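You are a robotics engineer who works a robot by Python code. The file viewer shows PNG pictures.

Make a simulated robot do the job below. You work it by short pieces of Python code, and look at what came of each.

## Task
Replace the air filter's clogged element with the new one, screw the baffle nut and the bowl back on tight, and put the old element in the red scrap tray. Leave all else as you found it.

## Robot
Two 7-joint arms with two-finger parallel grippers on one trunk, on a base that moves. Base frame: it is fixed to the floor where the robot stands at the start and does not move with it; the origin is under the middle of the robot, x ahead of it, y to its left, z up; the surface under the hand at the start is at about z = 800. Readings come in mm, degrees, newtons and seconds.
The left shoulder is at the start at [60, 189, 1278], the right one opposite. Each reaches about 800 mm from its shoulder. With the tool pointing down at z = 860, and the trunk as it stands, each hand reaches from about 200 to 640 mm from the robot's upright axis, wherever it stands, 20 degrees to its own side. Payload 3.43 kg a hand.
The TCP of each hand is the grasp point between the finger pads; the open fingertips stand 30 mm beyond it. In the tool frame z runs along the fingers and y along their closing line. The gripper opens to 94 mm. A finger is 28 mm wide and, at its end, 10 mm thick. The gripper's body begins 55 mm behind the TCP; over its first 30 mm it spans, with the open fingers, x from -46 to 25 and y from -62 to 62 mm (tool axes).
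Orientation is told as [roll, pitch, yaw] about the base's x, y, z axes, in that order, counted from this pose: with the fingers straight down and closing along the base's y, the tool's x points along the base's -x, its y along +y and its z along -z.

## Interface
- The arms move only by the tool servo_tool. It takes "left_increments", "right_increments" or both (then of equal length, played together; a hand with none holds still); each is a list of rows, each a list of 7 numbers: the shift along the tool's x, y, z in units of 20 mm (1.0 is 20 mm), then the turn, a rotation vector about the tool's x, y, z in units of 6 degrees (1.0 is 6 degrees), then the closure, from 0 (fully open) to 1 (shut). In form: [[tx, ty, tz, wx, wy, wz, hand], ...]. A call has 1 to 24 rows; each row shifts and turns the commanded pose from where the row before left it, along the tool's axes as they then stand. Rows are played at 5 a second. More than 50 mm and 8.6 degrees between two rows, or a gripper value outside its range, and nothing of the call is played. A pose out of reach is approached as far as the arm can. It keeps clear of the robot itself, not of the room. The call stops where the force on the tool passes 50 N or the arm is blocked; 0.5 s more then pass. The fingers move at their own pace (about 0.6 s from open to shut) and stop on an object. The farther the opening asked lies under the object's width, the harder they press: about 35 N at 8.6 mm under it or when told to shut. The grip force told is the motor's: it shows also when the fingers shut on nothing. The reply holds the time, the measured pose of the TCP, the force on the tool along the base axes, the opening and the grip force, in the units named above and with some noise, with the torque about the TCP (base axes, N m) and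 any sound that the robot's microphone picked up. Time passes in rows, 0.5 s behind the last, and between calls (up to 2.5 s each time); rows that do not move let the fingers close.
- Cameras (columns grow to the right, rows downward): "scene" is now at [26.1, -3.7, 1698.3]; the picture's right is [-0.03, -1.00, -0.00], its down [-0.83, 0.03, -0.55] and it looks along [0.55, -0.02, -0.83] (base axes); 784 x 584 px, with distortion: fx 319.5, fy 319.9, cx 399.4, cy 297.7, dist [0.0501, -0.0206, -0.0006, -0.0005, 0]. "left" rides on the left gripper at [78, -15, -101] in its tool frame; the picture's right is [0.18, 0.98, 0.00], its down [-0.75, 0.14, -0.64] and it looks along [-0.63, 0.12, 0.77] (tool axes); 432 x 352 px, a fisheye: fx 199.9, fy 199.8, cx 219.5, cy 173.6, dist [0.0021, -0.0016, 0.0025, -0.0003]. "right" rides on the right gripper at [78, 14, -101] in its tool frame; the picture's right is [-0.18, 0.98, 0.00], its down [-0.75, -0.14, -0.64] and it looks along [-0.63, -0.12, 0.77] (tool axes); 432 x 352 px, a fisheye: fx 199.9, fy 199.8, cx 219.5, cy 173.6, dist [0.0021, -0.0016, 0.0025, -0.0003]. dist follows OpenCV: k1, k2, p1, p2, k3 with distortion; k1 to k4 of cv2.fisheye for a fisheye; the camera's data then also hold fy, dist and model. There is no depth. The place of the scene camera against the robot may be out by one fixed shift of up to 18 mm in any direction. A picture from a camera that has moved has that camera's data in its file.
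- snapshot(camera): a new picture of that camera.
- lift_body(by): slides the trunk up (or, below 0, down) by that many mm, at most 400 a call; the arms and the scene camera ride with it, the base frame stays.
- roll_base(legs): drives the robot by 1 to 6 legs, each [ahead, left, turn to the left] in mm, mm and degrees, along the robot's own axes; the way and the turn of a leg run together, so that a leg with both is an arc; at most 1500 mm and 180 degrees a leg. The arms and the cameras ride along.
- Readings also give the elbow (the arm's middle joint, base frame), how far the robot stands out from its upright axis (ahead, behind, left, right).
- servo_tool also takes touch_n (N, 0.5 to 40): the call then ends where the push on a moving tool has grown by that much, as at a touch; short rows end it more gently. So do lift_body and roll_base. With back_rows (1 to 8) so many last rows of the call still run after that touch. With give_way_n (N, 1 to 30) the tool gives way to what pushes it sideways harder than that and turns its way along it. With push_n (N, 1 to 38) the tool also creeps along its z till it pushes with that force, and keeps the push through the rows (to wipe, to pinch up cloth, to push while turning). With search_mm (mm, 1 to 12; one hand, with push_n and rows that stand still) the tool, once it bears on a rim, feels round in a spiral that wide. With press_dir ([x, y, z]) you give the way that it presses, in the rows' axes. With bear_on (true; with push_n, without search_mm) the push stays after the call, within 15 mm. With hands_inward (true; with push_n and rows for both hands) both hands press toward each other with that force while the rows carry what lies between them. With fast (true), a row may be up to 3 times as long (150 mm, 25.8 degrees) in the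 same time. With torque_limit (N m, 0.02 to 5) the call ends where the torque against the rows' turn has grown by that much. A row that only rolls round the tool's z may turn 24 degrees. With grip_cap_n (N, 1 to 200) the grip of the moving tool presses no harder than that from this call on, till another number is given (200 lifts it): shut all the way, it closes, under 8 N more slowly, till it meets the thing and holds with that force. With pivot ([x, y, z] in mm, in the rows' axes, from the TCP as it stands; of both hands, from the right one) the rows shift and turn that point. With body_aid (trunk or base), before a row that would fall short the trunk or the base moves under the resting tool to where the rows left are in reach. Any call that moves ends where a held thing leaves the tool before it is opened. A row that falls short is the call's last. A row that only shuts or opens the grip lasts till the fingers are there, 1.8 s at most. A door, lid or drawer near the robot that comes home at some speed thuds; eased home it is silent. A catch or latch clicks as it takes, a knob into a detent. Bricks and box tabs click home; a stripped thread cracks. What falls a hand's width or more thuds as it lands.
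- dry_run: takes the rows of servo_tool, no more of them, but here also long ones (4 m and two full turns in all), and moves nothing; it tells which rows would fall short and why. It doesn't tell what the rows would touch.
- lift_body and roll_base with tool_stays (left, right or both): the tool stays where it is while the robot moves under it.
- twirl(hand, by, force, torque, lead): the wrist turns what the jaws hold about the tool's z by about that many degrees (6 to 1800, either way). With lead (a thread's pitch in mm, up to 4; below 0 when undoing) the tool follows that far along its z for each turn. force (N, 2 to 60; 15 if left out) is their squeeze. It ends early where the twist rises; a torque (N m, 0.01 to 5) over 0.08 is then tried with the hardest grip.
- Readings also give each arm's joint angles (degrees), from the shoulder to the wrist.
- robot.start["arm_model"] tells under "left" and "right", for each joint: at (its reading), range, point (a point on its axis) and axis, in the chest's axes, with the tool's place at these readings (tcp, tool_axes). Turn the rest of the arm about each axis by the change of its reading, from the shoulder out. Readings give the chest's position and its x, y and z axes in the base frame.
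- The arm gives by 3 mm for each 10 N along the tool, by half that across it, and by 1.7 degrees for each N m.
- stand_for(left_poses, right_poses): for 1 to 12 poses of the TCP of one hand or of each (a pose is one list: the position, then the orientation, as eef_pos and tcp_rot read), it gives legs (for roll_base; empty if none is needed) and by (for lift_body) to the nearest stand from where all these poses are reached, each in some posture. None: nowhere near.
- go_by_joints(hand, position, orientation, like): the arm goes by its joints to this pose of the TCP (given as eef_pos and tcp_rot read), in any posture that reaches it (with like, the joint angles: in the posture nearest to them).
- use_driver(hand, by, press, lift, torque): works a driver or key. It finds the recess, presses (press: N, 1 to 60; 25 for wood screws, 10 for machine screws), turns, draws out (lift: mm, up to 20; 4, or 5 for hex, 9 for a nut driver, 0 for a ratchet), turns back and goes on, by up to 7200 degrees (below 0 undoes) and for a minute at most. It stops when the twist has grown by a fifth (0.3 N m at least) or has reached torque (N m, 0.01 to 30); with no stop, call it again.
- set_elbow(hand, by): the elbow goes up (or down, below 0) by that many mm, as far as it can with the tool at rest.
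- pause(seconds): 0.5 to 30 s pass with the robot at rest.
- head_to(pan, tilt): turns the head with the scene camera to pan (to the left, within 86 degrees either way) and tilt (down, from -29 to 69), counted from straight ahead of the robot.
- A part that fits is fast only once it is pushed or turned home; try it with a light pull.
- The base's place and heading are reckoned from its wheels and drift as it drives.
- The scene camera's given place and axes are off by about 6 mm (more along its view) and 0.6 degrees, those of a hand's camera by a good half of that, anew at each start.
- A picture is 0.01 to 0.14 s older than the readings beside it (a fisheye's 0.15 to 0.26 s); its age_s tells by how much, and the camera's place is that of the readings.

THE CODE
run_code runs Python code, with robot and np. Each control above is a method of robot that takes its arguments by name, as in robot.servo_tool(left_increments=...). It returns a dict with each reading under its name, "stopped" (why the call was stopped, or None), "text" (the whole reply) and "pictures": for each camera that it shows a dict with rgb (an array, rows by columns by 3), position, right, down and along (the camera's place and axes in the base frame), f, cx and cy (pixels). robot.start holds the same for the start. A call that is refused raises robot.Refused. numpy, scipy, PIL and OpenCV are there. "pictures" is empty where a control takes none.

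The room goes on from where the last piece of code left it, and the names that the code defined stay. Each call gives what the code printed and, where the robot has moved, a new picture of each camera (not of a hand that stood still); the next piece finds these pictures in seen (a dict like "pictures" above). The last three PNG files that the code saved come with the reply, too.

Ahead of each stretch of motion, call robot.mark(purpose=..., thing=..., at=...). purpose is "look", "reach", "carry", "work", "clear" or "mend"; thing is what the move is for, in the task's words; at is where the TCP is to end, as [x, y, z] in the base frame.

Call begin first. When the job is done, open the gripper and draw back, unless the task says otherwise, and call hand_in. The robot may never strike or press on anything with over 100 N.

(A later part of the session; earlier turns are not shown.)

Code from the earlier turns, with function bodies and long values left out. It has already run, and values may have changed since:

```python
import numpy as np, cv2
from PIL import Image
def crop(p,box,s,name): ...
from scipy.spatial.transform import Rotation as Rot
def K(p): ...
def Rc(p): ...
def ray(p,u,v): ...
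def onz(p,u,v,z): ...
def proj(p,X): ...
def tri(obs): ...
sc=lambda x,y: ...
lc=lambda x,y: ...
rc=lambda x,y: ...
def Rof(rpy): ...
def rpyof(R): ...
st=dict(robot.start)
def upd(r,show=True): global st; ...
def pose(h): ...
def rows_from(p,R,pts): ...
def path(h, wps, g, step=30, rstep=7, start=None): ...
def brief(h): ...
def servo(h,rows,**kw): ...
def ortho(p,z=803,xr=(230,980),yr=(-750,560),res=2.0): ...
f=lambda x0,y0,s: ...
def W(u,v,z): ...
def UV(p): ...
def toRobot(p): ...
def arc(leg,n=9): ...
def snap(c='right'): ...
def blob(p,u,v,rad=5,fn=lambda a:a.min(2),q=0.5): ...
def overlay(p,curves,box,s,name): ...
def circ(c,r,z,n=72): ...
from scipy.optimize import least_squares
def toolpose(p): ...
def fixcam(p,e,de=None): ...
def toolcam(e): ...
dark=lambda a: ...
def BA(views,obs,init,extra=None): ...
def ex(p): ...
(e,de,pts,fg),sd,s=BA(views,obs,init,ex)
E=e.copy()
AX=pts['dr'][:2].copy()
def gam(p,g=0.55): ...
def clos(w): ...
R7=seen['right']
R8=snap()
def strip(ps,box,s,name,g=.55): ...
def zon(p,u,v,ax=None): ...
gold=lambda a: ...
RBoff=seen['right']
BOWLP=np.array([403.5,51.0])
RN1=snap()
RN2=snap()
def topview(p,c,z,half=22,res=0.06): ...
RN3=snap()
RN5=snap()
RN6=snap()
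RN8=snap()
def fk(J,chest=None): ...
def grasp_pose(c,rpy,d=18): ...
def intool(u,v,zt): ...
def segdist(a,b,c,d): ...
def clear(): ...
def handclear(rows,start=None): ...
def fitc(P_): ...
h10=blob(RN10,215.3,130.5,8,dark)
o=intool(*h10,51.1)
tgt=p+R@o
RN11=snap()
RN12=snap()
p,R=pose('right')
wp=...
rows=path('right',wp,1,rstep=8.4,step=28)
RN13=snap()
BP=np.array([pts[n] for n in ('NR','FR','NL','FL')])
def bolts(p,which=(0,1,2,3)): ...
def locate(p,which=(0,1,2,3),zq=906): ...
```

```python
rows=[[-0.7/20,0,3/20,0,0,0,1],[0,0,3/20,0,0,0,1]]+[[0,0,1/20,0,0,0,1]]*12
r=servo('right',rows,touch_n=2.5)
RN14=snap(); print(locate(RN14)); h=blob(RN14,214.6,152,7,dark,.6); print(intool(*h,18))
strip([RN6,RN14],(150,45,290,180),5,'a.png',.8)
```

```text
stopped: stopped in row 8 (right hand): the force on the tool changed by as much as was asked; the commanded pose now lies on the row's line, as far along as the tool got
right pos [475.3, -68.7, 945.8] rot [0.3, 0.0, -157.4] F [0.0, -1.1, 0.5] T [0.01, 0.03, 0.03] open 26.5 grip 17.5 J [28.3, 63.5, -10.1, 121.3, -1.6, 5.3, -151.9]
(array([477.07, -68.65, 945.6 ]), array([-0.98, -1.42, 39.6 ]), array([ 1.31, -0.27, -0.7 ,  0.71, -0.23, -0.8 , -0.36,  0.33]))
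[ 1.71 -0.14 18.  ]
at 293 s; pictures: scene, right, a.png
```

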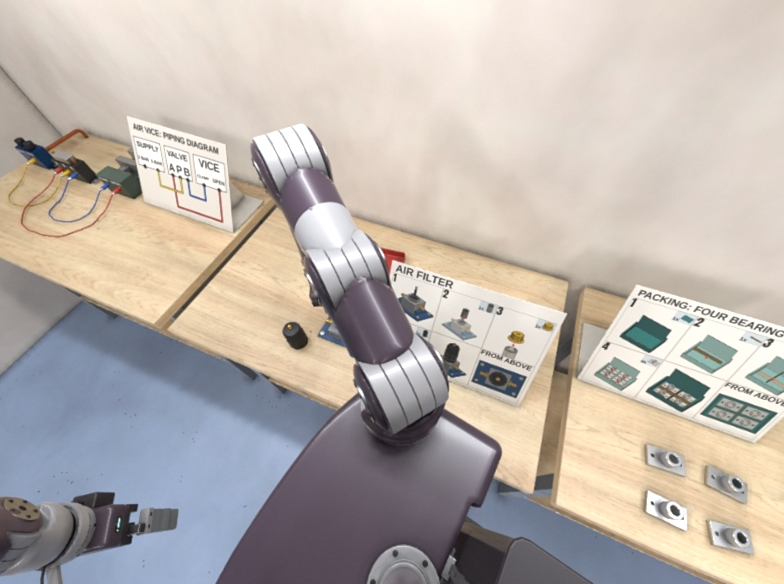

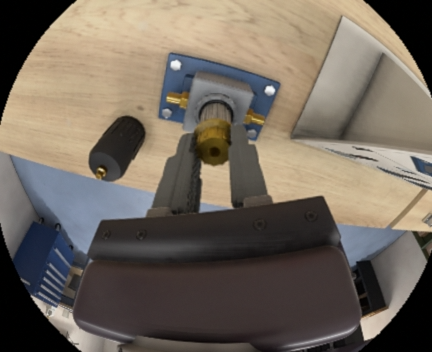

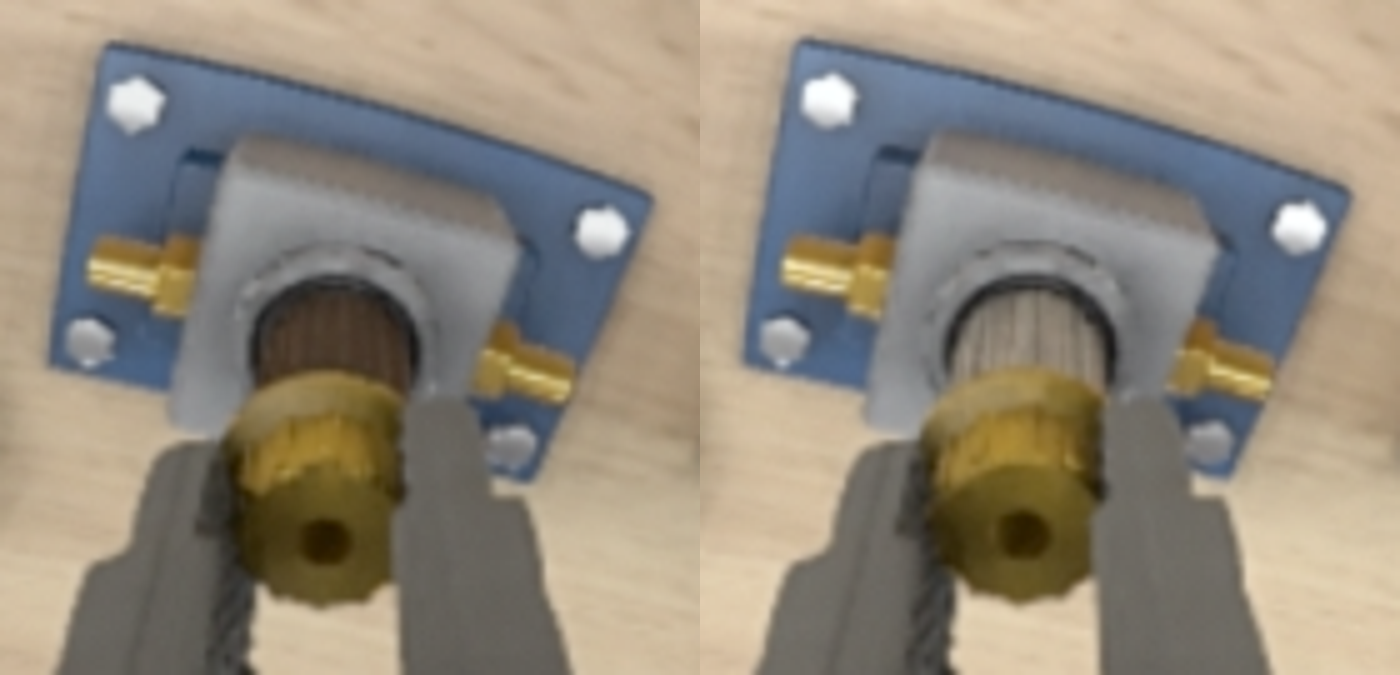

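```python
robot.mark(purpose='work',thing='baffle nut',at=[AX[0],AX[1],939])
r=servo('right',[[-0.8/20,-0.7/20,0,0,0,0,1]]+[[0,0,0,0,0,0,1]]*4,push_n=3.5)
print(r['text'].split('head pan')[1]); RN15=snap(); print(locate(RN15))
r=servo('right',[[0,0,0,0,0,15/6,1]]*20,push_n=3.5,torque_limit=0.15)
print(r['text'].split('head pan')[1]); RN16=snap()
strip([RN15,RN16],(150,45,290,180),5,'a.png',.8)
```

```text
stopped: None
right pos [474.5, -68.0, 942.0] rot [0.2, -0.1, -157.5] F [0.7, -4.0, 0.6] T [-0.03, -0.04, -0.02] open 26.4 grip 17.9 J [28.1, 64.1, -9.8, 121.0, -2.3, 4.8, -151.0]
, tilt: [-58.1, 58.0]
(array([474.98, -68.24, 940.65]), array([ 0.78, -0.25, 34.65]), array([ 0.72, -0.41, -0.15,  0.46, -0.01, -0.33, -0.49,  0.26]))
stopped: None
right pos [474.9, -69.5, 941.1] rot [0.1, -0.2, -97.1] F [4.5, -5.6, 3.5] T [-0.1, -0.12, 0.04] open 26.4 grip 18.4 J [28.2, 59.0, 0.6, 115.3, -2.3, 5.2, 148.6]
, tilt: [-58.1, 58.0]
at 299 s; pictures: scene, right, a.png
```

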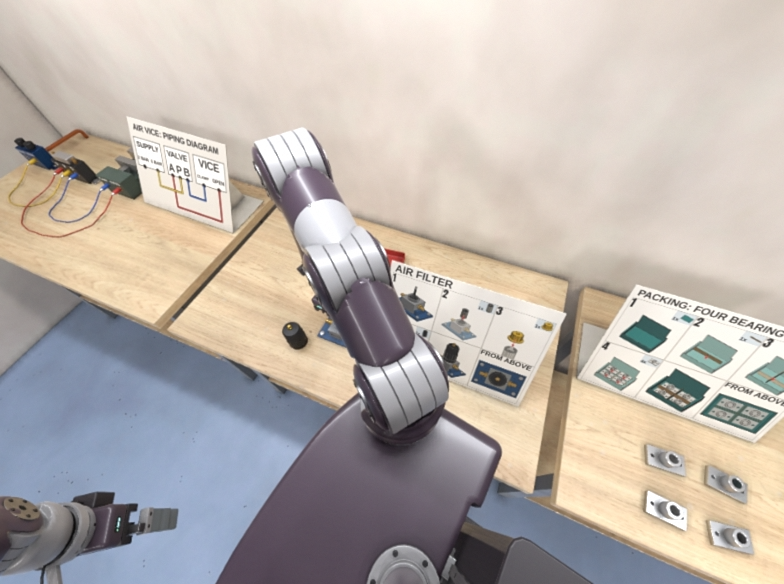

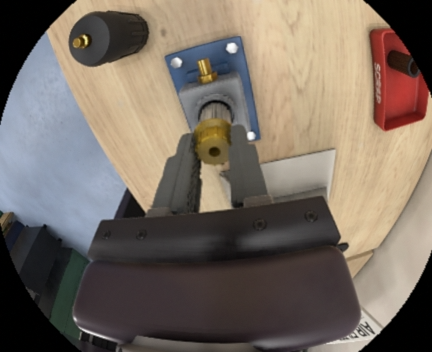

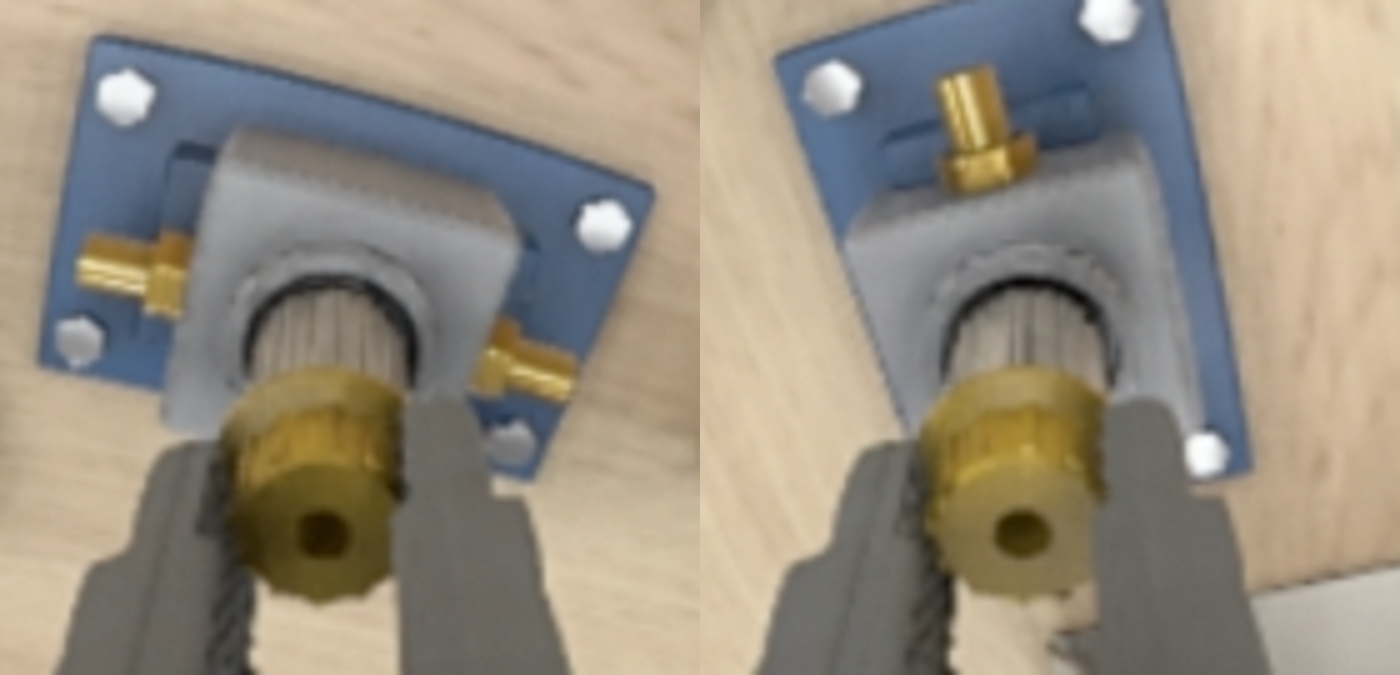

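```python
p,R=pose('right'); d=R.T@np.array([0.5,-0.6,2.4])/20
r=servo('right',[[*d,0,0,0,1]]+[[0,0,0,0,0,0,1]]*2); print(r['right_mean force'])
```

```text
stopped: None
right pos [474.9, -69.4, 941.2] rot [0.0, -0.2, -97.2] F [2.6, -3.1, -5.1] T [-0.04, -0.12, 0.03] open 26.4 grip 17.2 J [28.3, 58.9, 0.7, 115.4, -1.9, 5.2, 148.2]
[1.77, -4.51, -5.22]
at 300 s; pictures: scene
```

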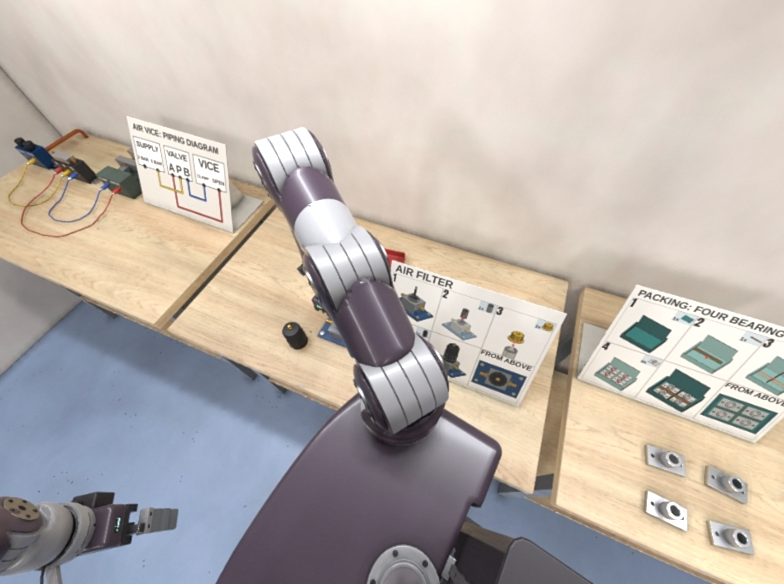

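```python
p,R=pose('right'); d=R.T@np.array([0.1,-0.3,-1.5])/20
r=servo('right',[[*d,0,0,0,1]])
r=upd(robot.twirl(hand='right',by=1080,force=15,lead=1.25,torque=0.08),False)
print(r['stopped']); brief('right'); print(r['text'].split('head pan')[1])
RN17=snap(); strip([RN2,RN17],(150,45,290,180),5,'a.png',.8)
```

```text
stopped: None
right pos [474.9, -69.4, 941.2] rot [0.0, -0.2, -97.2] F [1.7, -3.7, 0.6] T [-0.09, -0.03, 0.0] open 26.4 grip 17.4 J [28.3, 59.0, 0.7, 115.3, -1.9, 5.2, 148.1]
the twist at the wrist rose to the torque asked for
right pos [475.5, -67.4, 937.9] rot [-0.3, -0.5, 92.3] F [0.5, 0.8, 1.3] T [0.01, -0.02, -0.01] open 41.6 grip 0.1 J [28.5, 48.6, 21.5, 102.8, 2.2, 6.5, -45.7]
, tilt: [-58.1, 58.0]
fingers rolled: 758.0
strokes: 7
stopped: the twist at the wrist rose to the torque asked for
at 361 s; pictures: scene, right, a.png
```

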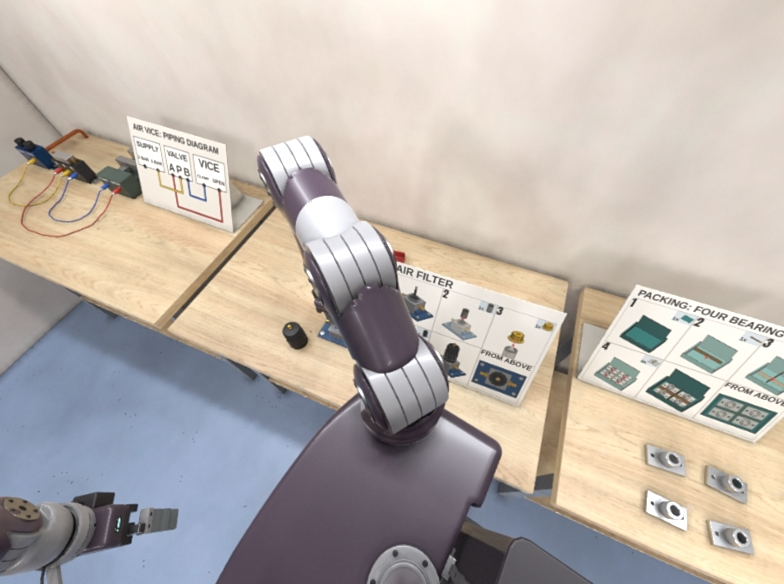

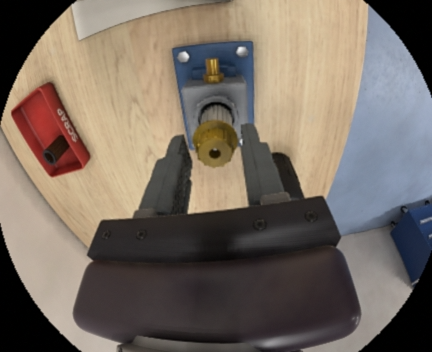

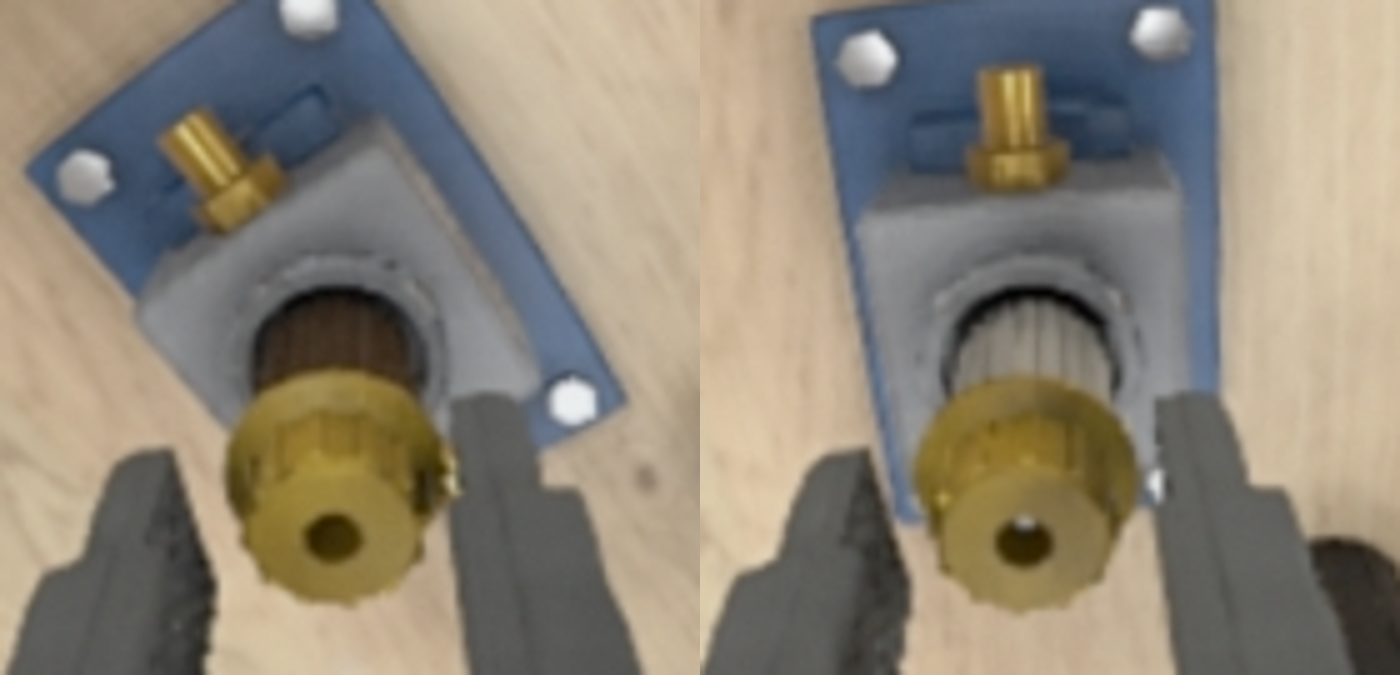

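```python
r=servo('right',[[0,0,0,0,0,0,clos(34)]]+[[0,0,0,0,0,0,1]]*3,grip_cap_n=200)
RN18=snap(); log=[]
for i in range(10):
    r=robot.servo_tool(right_increments=[[0,0,0,0,0,5/6,1]]); upd(r,False)
    log.append((st['right_tcp_rot'][2],st['right_ft_torque'][2],st['right_contact_force'][2],st['right_opening'])); print(log[-1],r['stopped'],r['text'].split('head pan')[1][22:])
    if st['right_ft_torque'][2]>0.19: break
RN19=snap(); strip([RN18,RN19],(180,105,255,180),10,'a.png',.8)
```

```text
stopped: None
right pos [475.5, -67.3, 937.8] rot [-0.2, -0.4, 92.3] F [-0.8, 0.1, 0.8] T [-0.03, -0.02, 0.02] open 26.1 grip 35.5 J [28.5, 48.6, 21.5, 102.8, 1.9, 6.6, -45.4]
(87.9, 0.13, 0.5, 26.1) None 
(82.8, 0.15, -0.2, 26.1) None 
(77.9, 0.14, 1.3, 26.1) None 
(72.8, 0.17, 0.2, 26.1) None 
(68.0, 0.15, 0.2, 26.1) None 
(63.1, 0.24, 0.5, 26.1) None
at 366 s; pictures: scene, right, a.png
```

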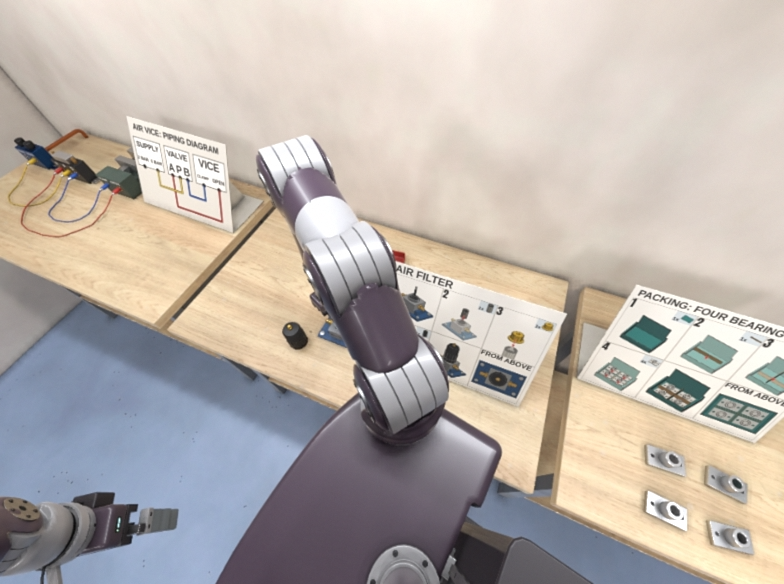

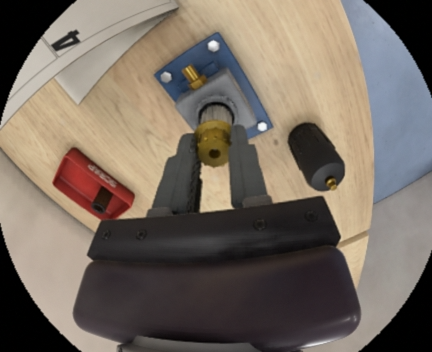

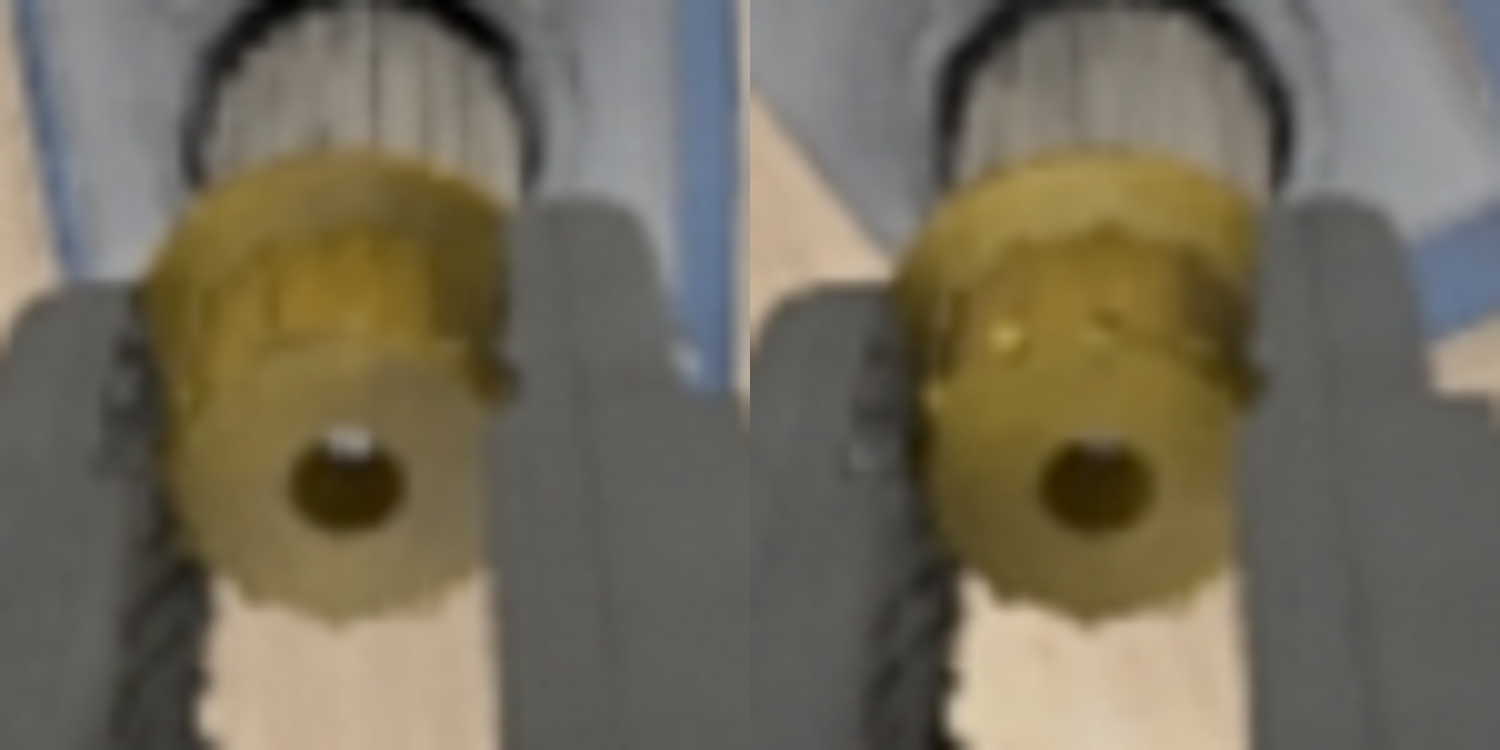

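```python
def meanT(n=4):
    T=[];Y=[]
    for i in range(n):
        r=robot.pause(seconds=0.5); upd(r,False); T.append(st['right_ft_torque'][2]); Y.append(st['right_tcp_rot'][2])
    return round(np.mean(T),3),round(np.mean(Y),2)
print(meanT(2))
r=servo('right',[[0,0,0,0,0,1.5/6,1]]*2,torque_limit=0.12); print(r['text'].split('head pan')[1][22:])
print(meanT(2))
RN20=snap(); strip([RN19,RN20],(180,105,255,180),10,'a.png',.8)
```

```text
(np.float64(0.13), np.float64(62.65))
stopped: stopped in row 2 (right hand): the torque grew by the amount asked; the commanded pose is now the measured one
right pos [475.7, -67.4, 937.7] rot [-0.1, -0.6, 61.5] F [0.6, -1.6, 1.0] T [0.02, -0.04, -0.14] open 26.1 grip 35.5 J [28.3, 49.4, 20.0, 103.8, 0.3, 6.1, -12.8]
stopped in row 2 (right hand): the torque grew by the amount asked; the commanded pose is now the measured one
(np.float64(-0.085), np.float64(61.7))
at 368 s; pictures: scene, a.png
```

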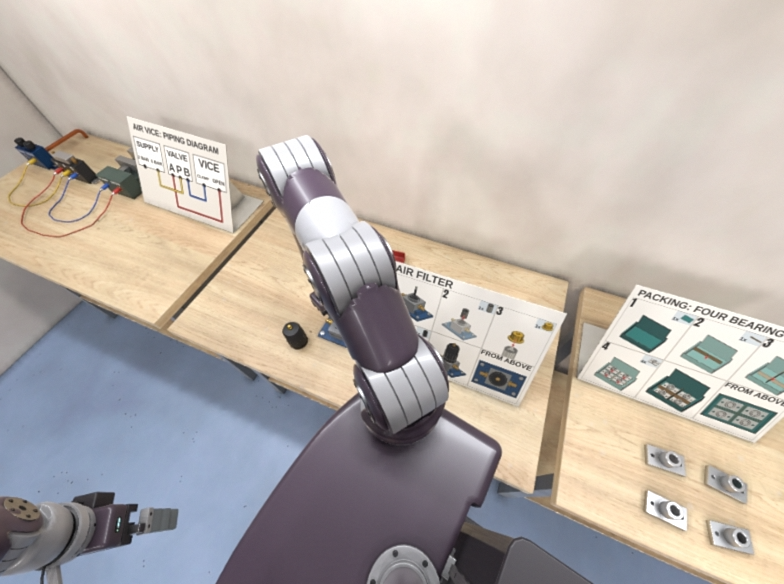

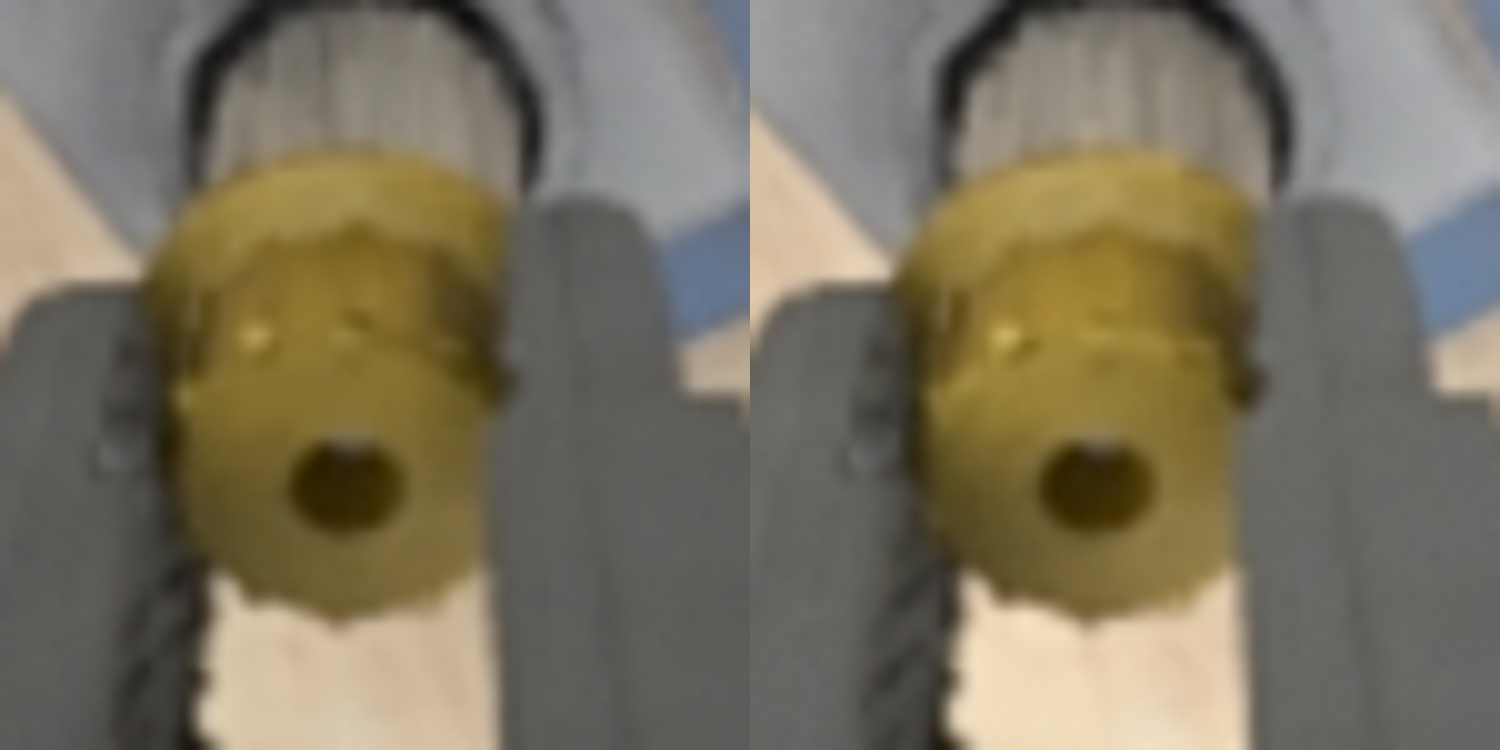

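```python
for i in range(8):
    r=robot.servo_tool(right_increments=[[0,0,0,0,0,2/6,1]]); upd(r,False)
    log.append((st['right_tcp_rot'][2],st['right_ft_torque'][2],st['right_contact_force'][2],st['right_opening'])); print(log[-1],r['stopped'],r['text'].split('head pan')[1][22:])
    if st['right_ft_torque'][2]>0.26: break
RN21=snap(); strip([RN19,RN21],(180,105,255,180),10,'a.png',.8)
```

```text
(60.2, 0.2, 0.1, 26.1) None 
(58.3, 0.25, 0.7, 26.1) None 
(56.4, 0.29, -0.1, 26.1) None
at 370 s; pictures: scene, right, a.png
```

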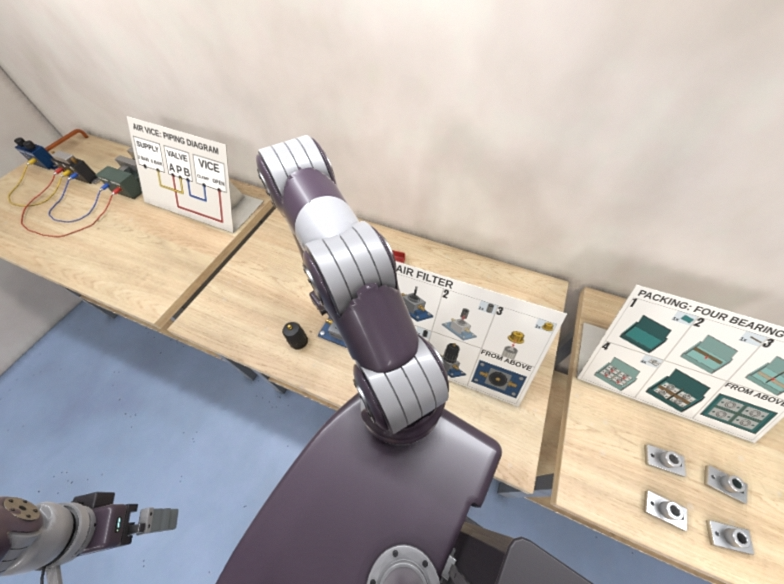

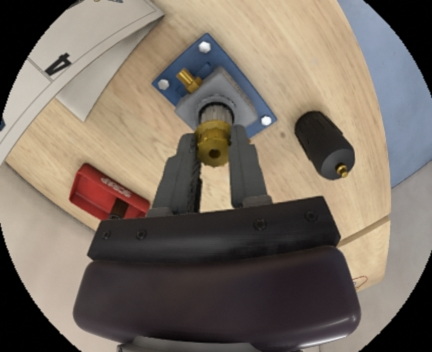

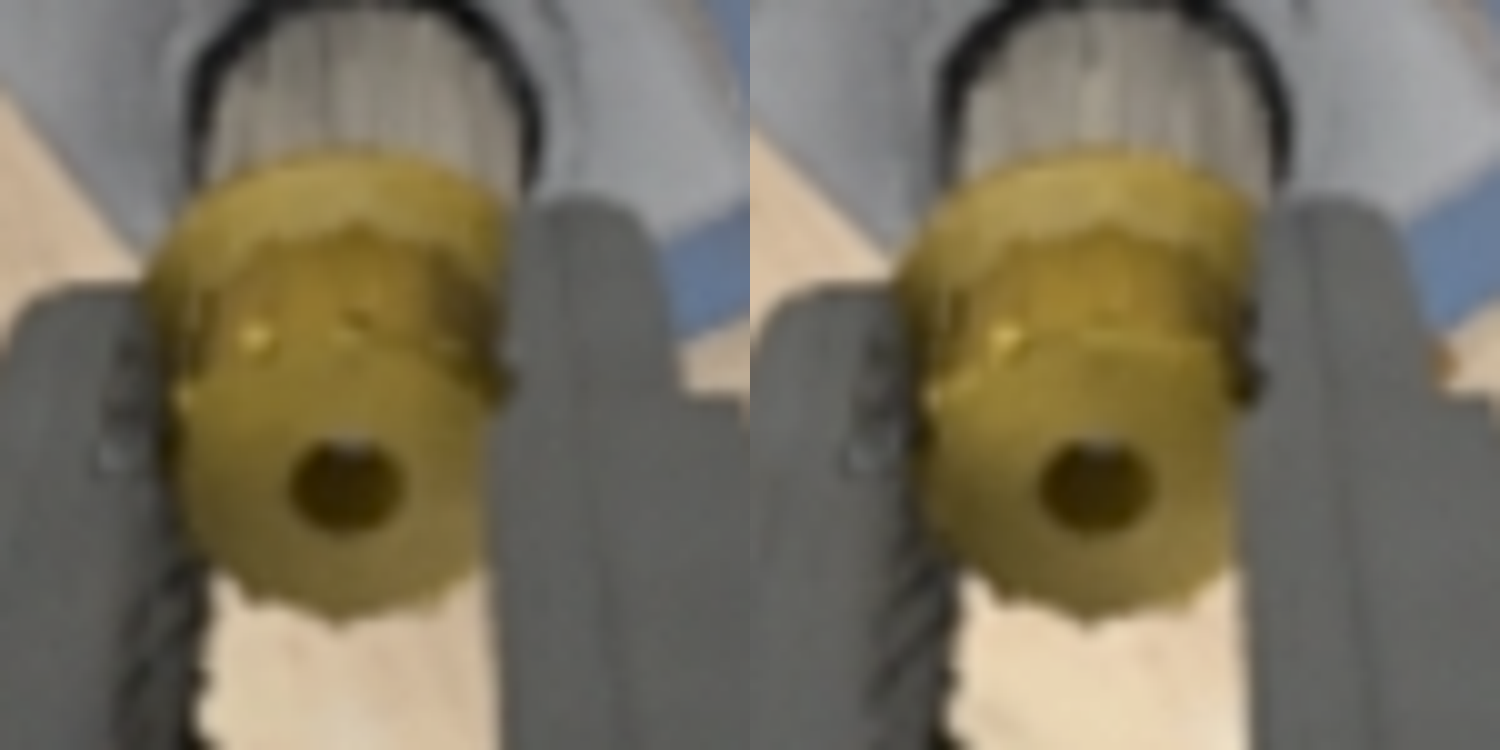

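```python
robot.mark(purpose='clear',thing='baffle nut',at=[AX[0],AX[1],970])
r=servo('right',[[0,0,0,0,0,0,clos(46)]]*2+[[0,0,-d/20,0,0,0,clos(g)] for d,g in ((12,54),(20,64))])
RN22=snap()
robot.mark(purpose='reach',thing='bowl',at=[403.6,50.8,862])
rows=path('right',[([440,-8,972],[0,0,100]),([403.6,50.8,950],[0,0,142],clos(78))],clos(70),rstep=8.4,step=28)
r=servo('right',rows)
RB5=snap(); C=fixcam(RB5,E); t,Rt=toolpose(RB5)
cur=[(circ(BOWLP,26.5,799),(0,255,255)),(circ(BOWLP,3.5,902,12),(255,0,0)),(circ(BOWLP,25,872),(0,255,0))]
Image.fromarray(np.hstack([overlay(gam(C,.5),c_,(175,60,260,160),9,None) for c_ in ([],cur)])).save('a.png')
strip([RN1,RN22],(170,70,270,170),7,'b.png',.8)
```

```text
stopped: None
right pos [475.0, -66.2, 970.6] rot [-0.1, -0.5, 55.8] F [1.1, 0.0, 0.1] T [-0.02, 0.01, 0.02] open 63.9 grip 0.0 J [28.2, 43.9, 19.1, 107.0, -0.2, 9.4, -6.5]
stopped: None
right pos [404.8, 49.6, 947.6] rot [-0.1, 0.1, 142.5] F [-0.2, -0.1, -0.1] T [0.0, 0.0, 0.0] open 78.1 grip 0.1 J [9.9, 54.0, 15.2, 91.4, 0.0, 19.2, -74.9]
at 374 s; pictures: scene, right, a.png, b.png
```

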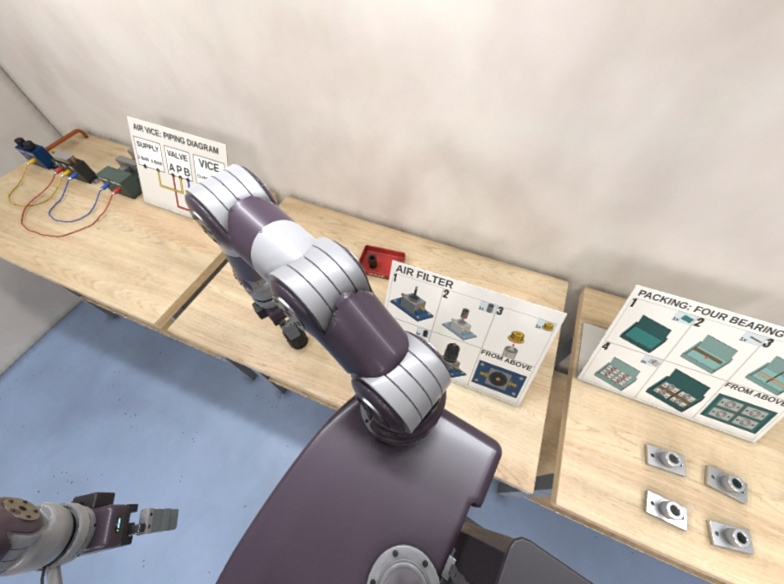

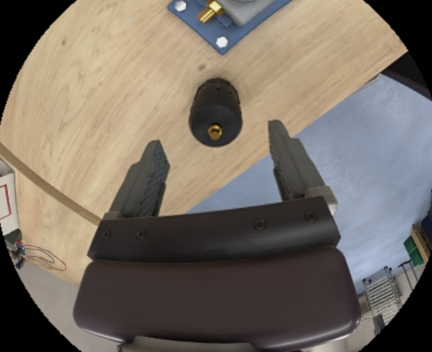

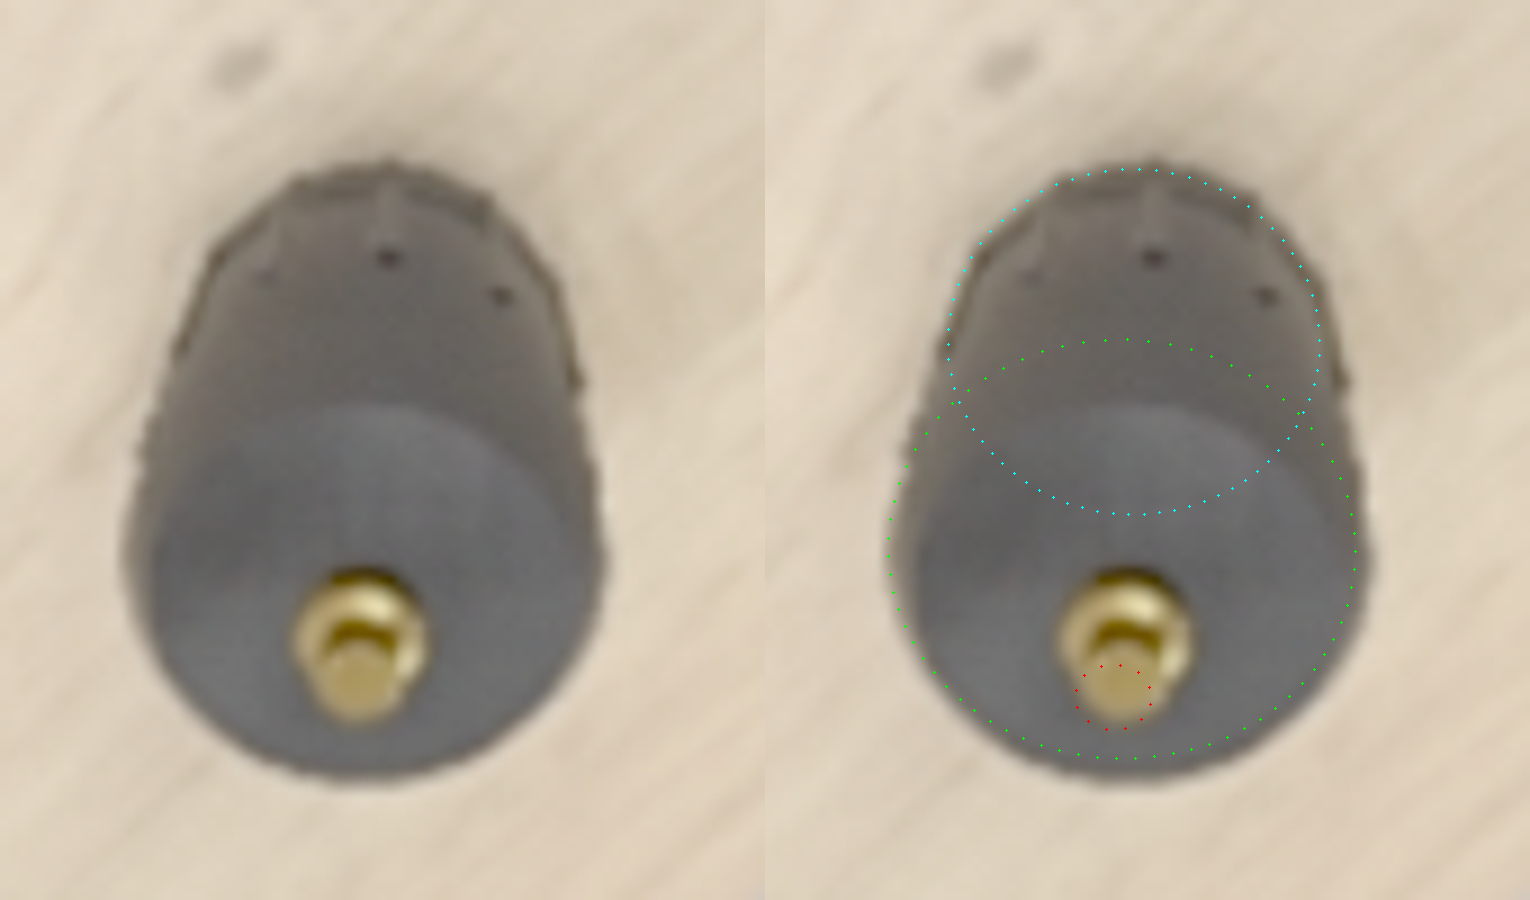

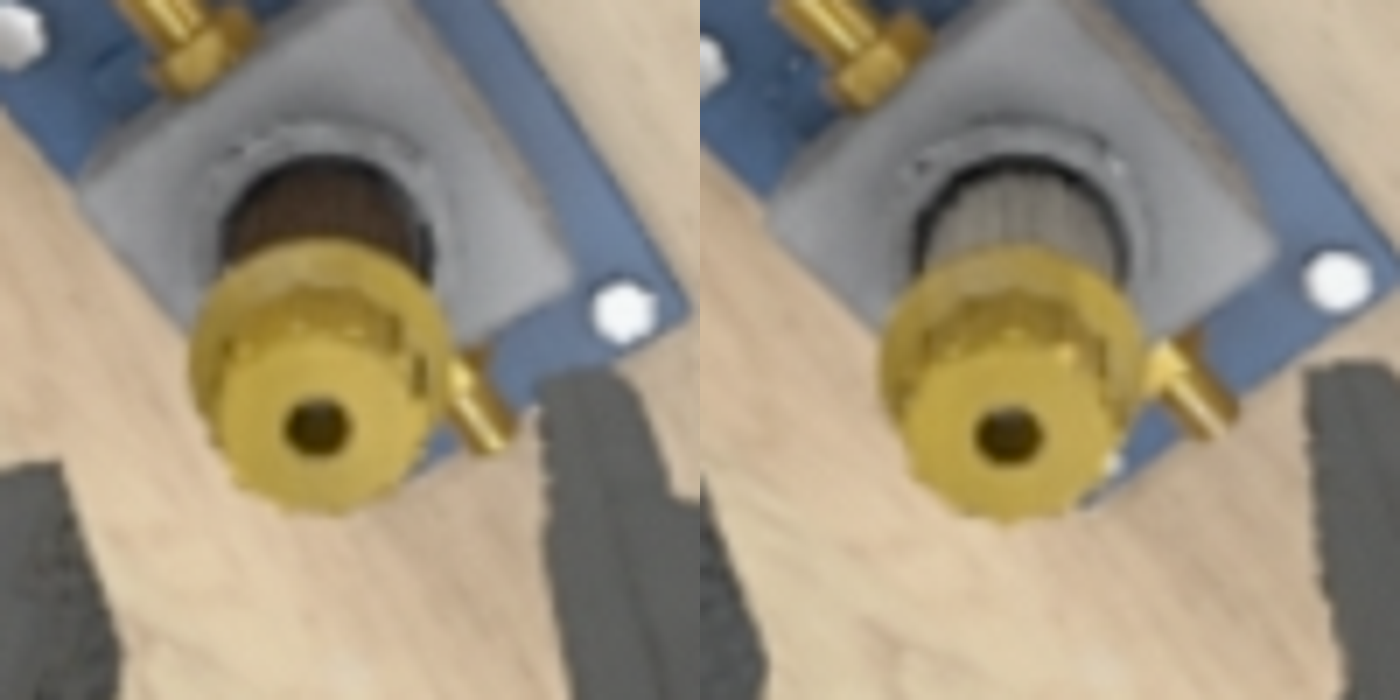

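```python
t,Rt=toolpose(RB5); tip=intool(*f(175,60,9)(356,682),t[2]-901); foot=intool(*f(175,60,9)(372,163),t[2]-800); print(t,tip,foot)
dz=t[2]-876
rows=[[tip[0]/20*a,tip[1]/20*a,dz/20*b,0,0,0,clos(g)] for a,b,g in ((.6,.3,78),(.4,.3,76),(0,.25,72),(0,.15,68))]
r=servo('right',rows)
RB6=snap(); strip([R8,RB6],(160,80,280,215),6,'a.png',.45)
for q in (R7,R8,RBoff,RB6):
    b=blob(q,214,191,14,gold,.5); print(b)
```

```text
[403.4   48.1  947.46] [-0.75 -1.34 46.46] [ 25.44   3.8  147.46]
stopped: None
right pos [404.1, 51.3, 877.3] rot [0.0, -0.1, 141.9] F [0.6, -0.2, 0.4] T [-0.04, 0.03, 0.0] open 67.8 grip 0.1 J [10.0, 65.6, 16.3, 82.4, 0.4, 15.4, -75.0]
(np.float64(214.19596541786743), np.float64(193.97406340057637))
(np.float64(214.13744075829385), np.float64(194.69194312796208))
(np.float64(211.59933774834437), np.float64(195.16887417218544))
(np.float64(215.27397260273972), np.float64(194.69520547945206))
at 375 s; pictures: scene, right, a.png
```

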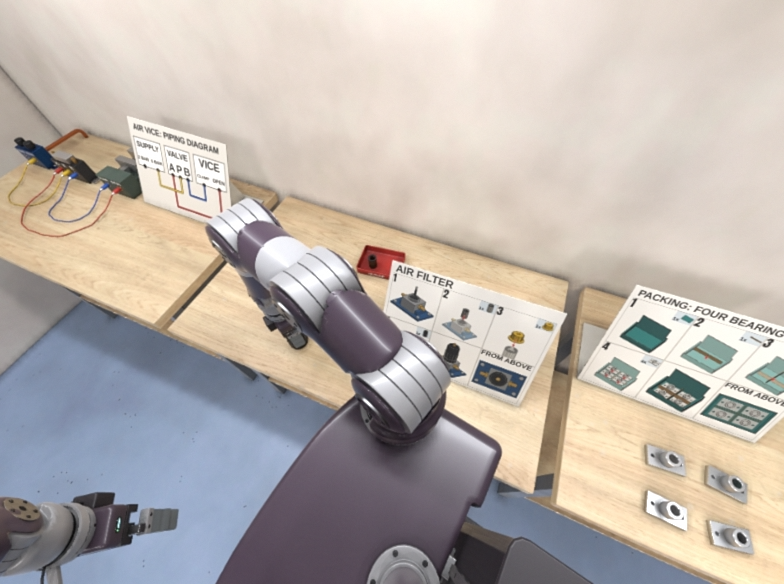

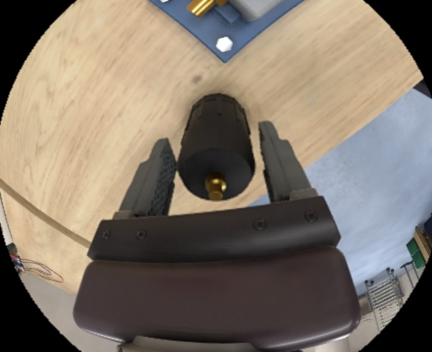

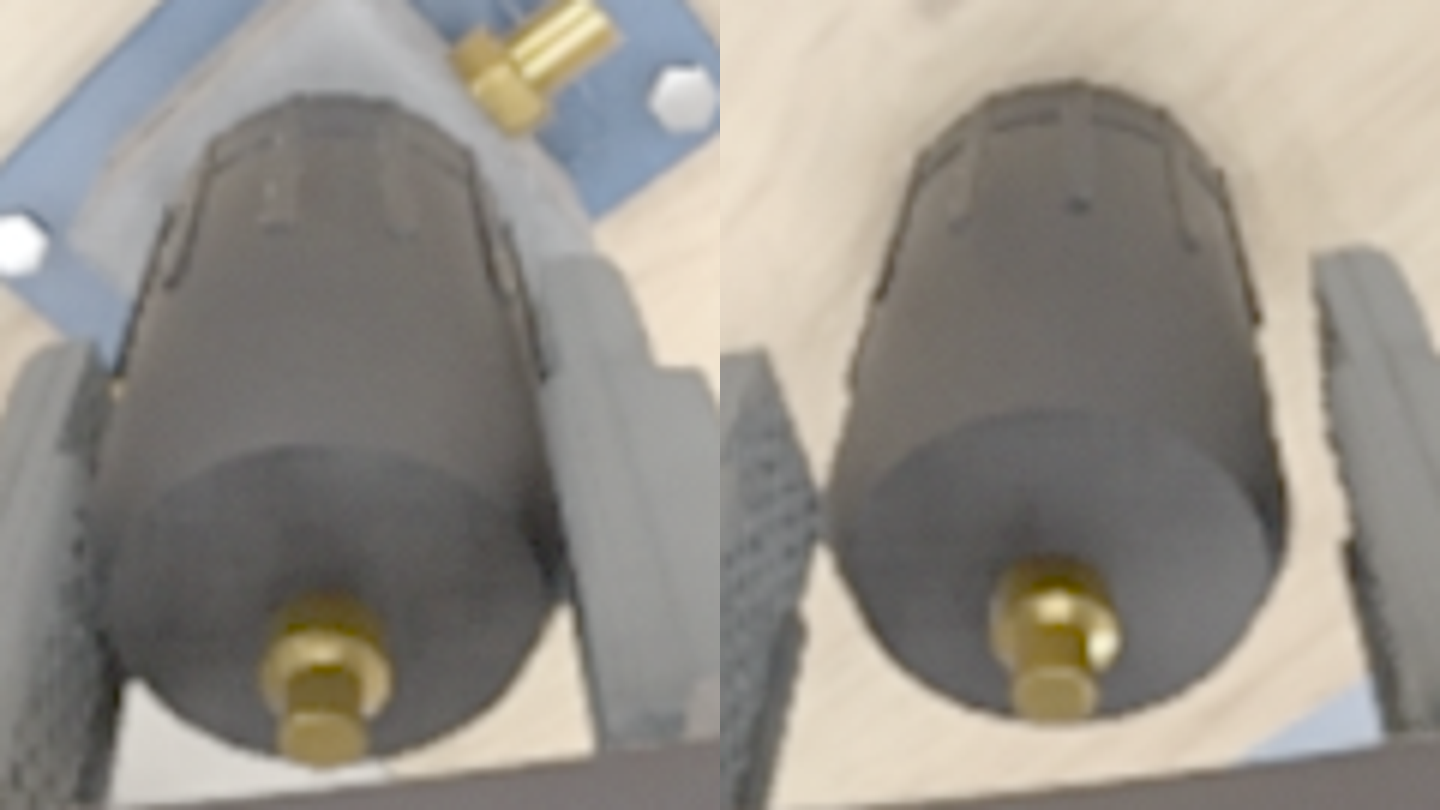

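```python
b6=f(160,80,6)
print('ref',intool(*b6(324,738),-29.5),intool(*b6(340,93),73.5))
tip=intool(*b6(1055-720,693),876.6-901.5); print('now',tip,intool(*b6(1068-720,83),77))
r=servo('right',[[tip[0]/20*0.5,tip[1]/20,7/20,0,0,0,clos(64)],[0,0,7/20,0,0,0,clos(60)],[0,0,0,0,0,0,clos(60)]]+[[0,0,0,0,0,0,1]]*3,grip_cap_n=200)
RB7=snap(); poseB7=pose('right'); crop(gam(RB7,.45),(160,80,280,225),6,'a.png')
```

```text
ref [  0.82   0.17 -29.5 ] [25.23  5.14 73.5 ]
now [  1.62   1.26 -24.9 ] [25.53  6.38 77.  ]
stopped: None
right pos [403.8, 50.0, 863.9] rot [-0.2, 0.1, 141.8] F [-0.2, -0.2, -0.6] T [0.02, 0.04, -0.03] open 52.7 grip 34.6 J [9.7, 67.7, 16.5, 80.9, -0.4, 14.7, -73.9]
at 377 s; pictures: scene, right, a.png
```

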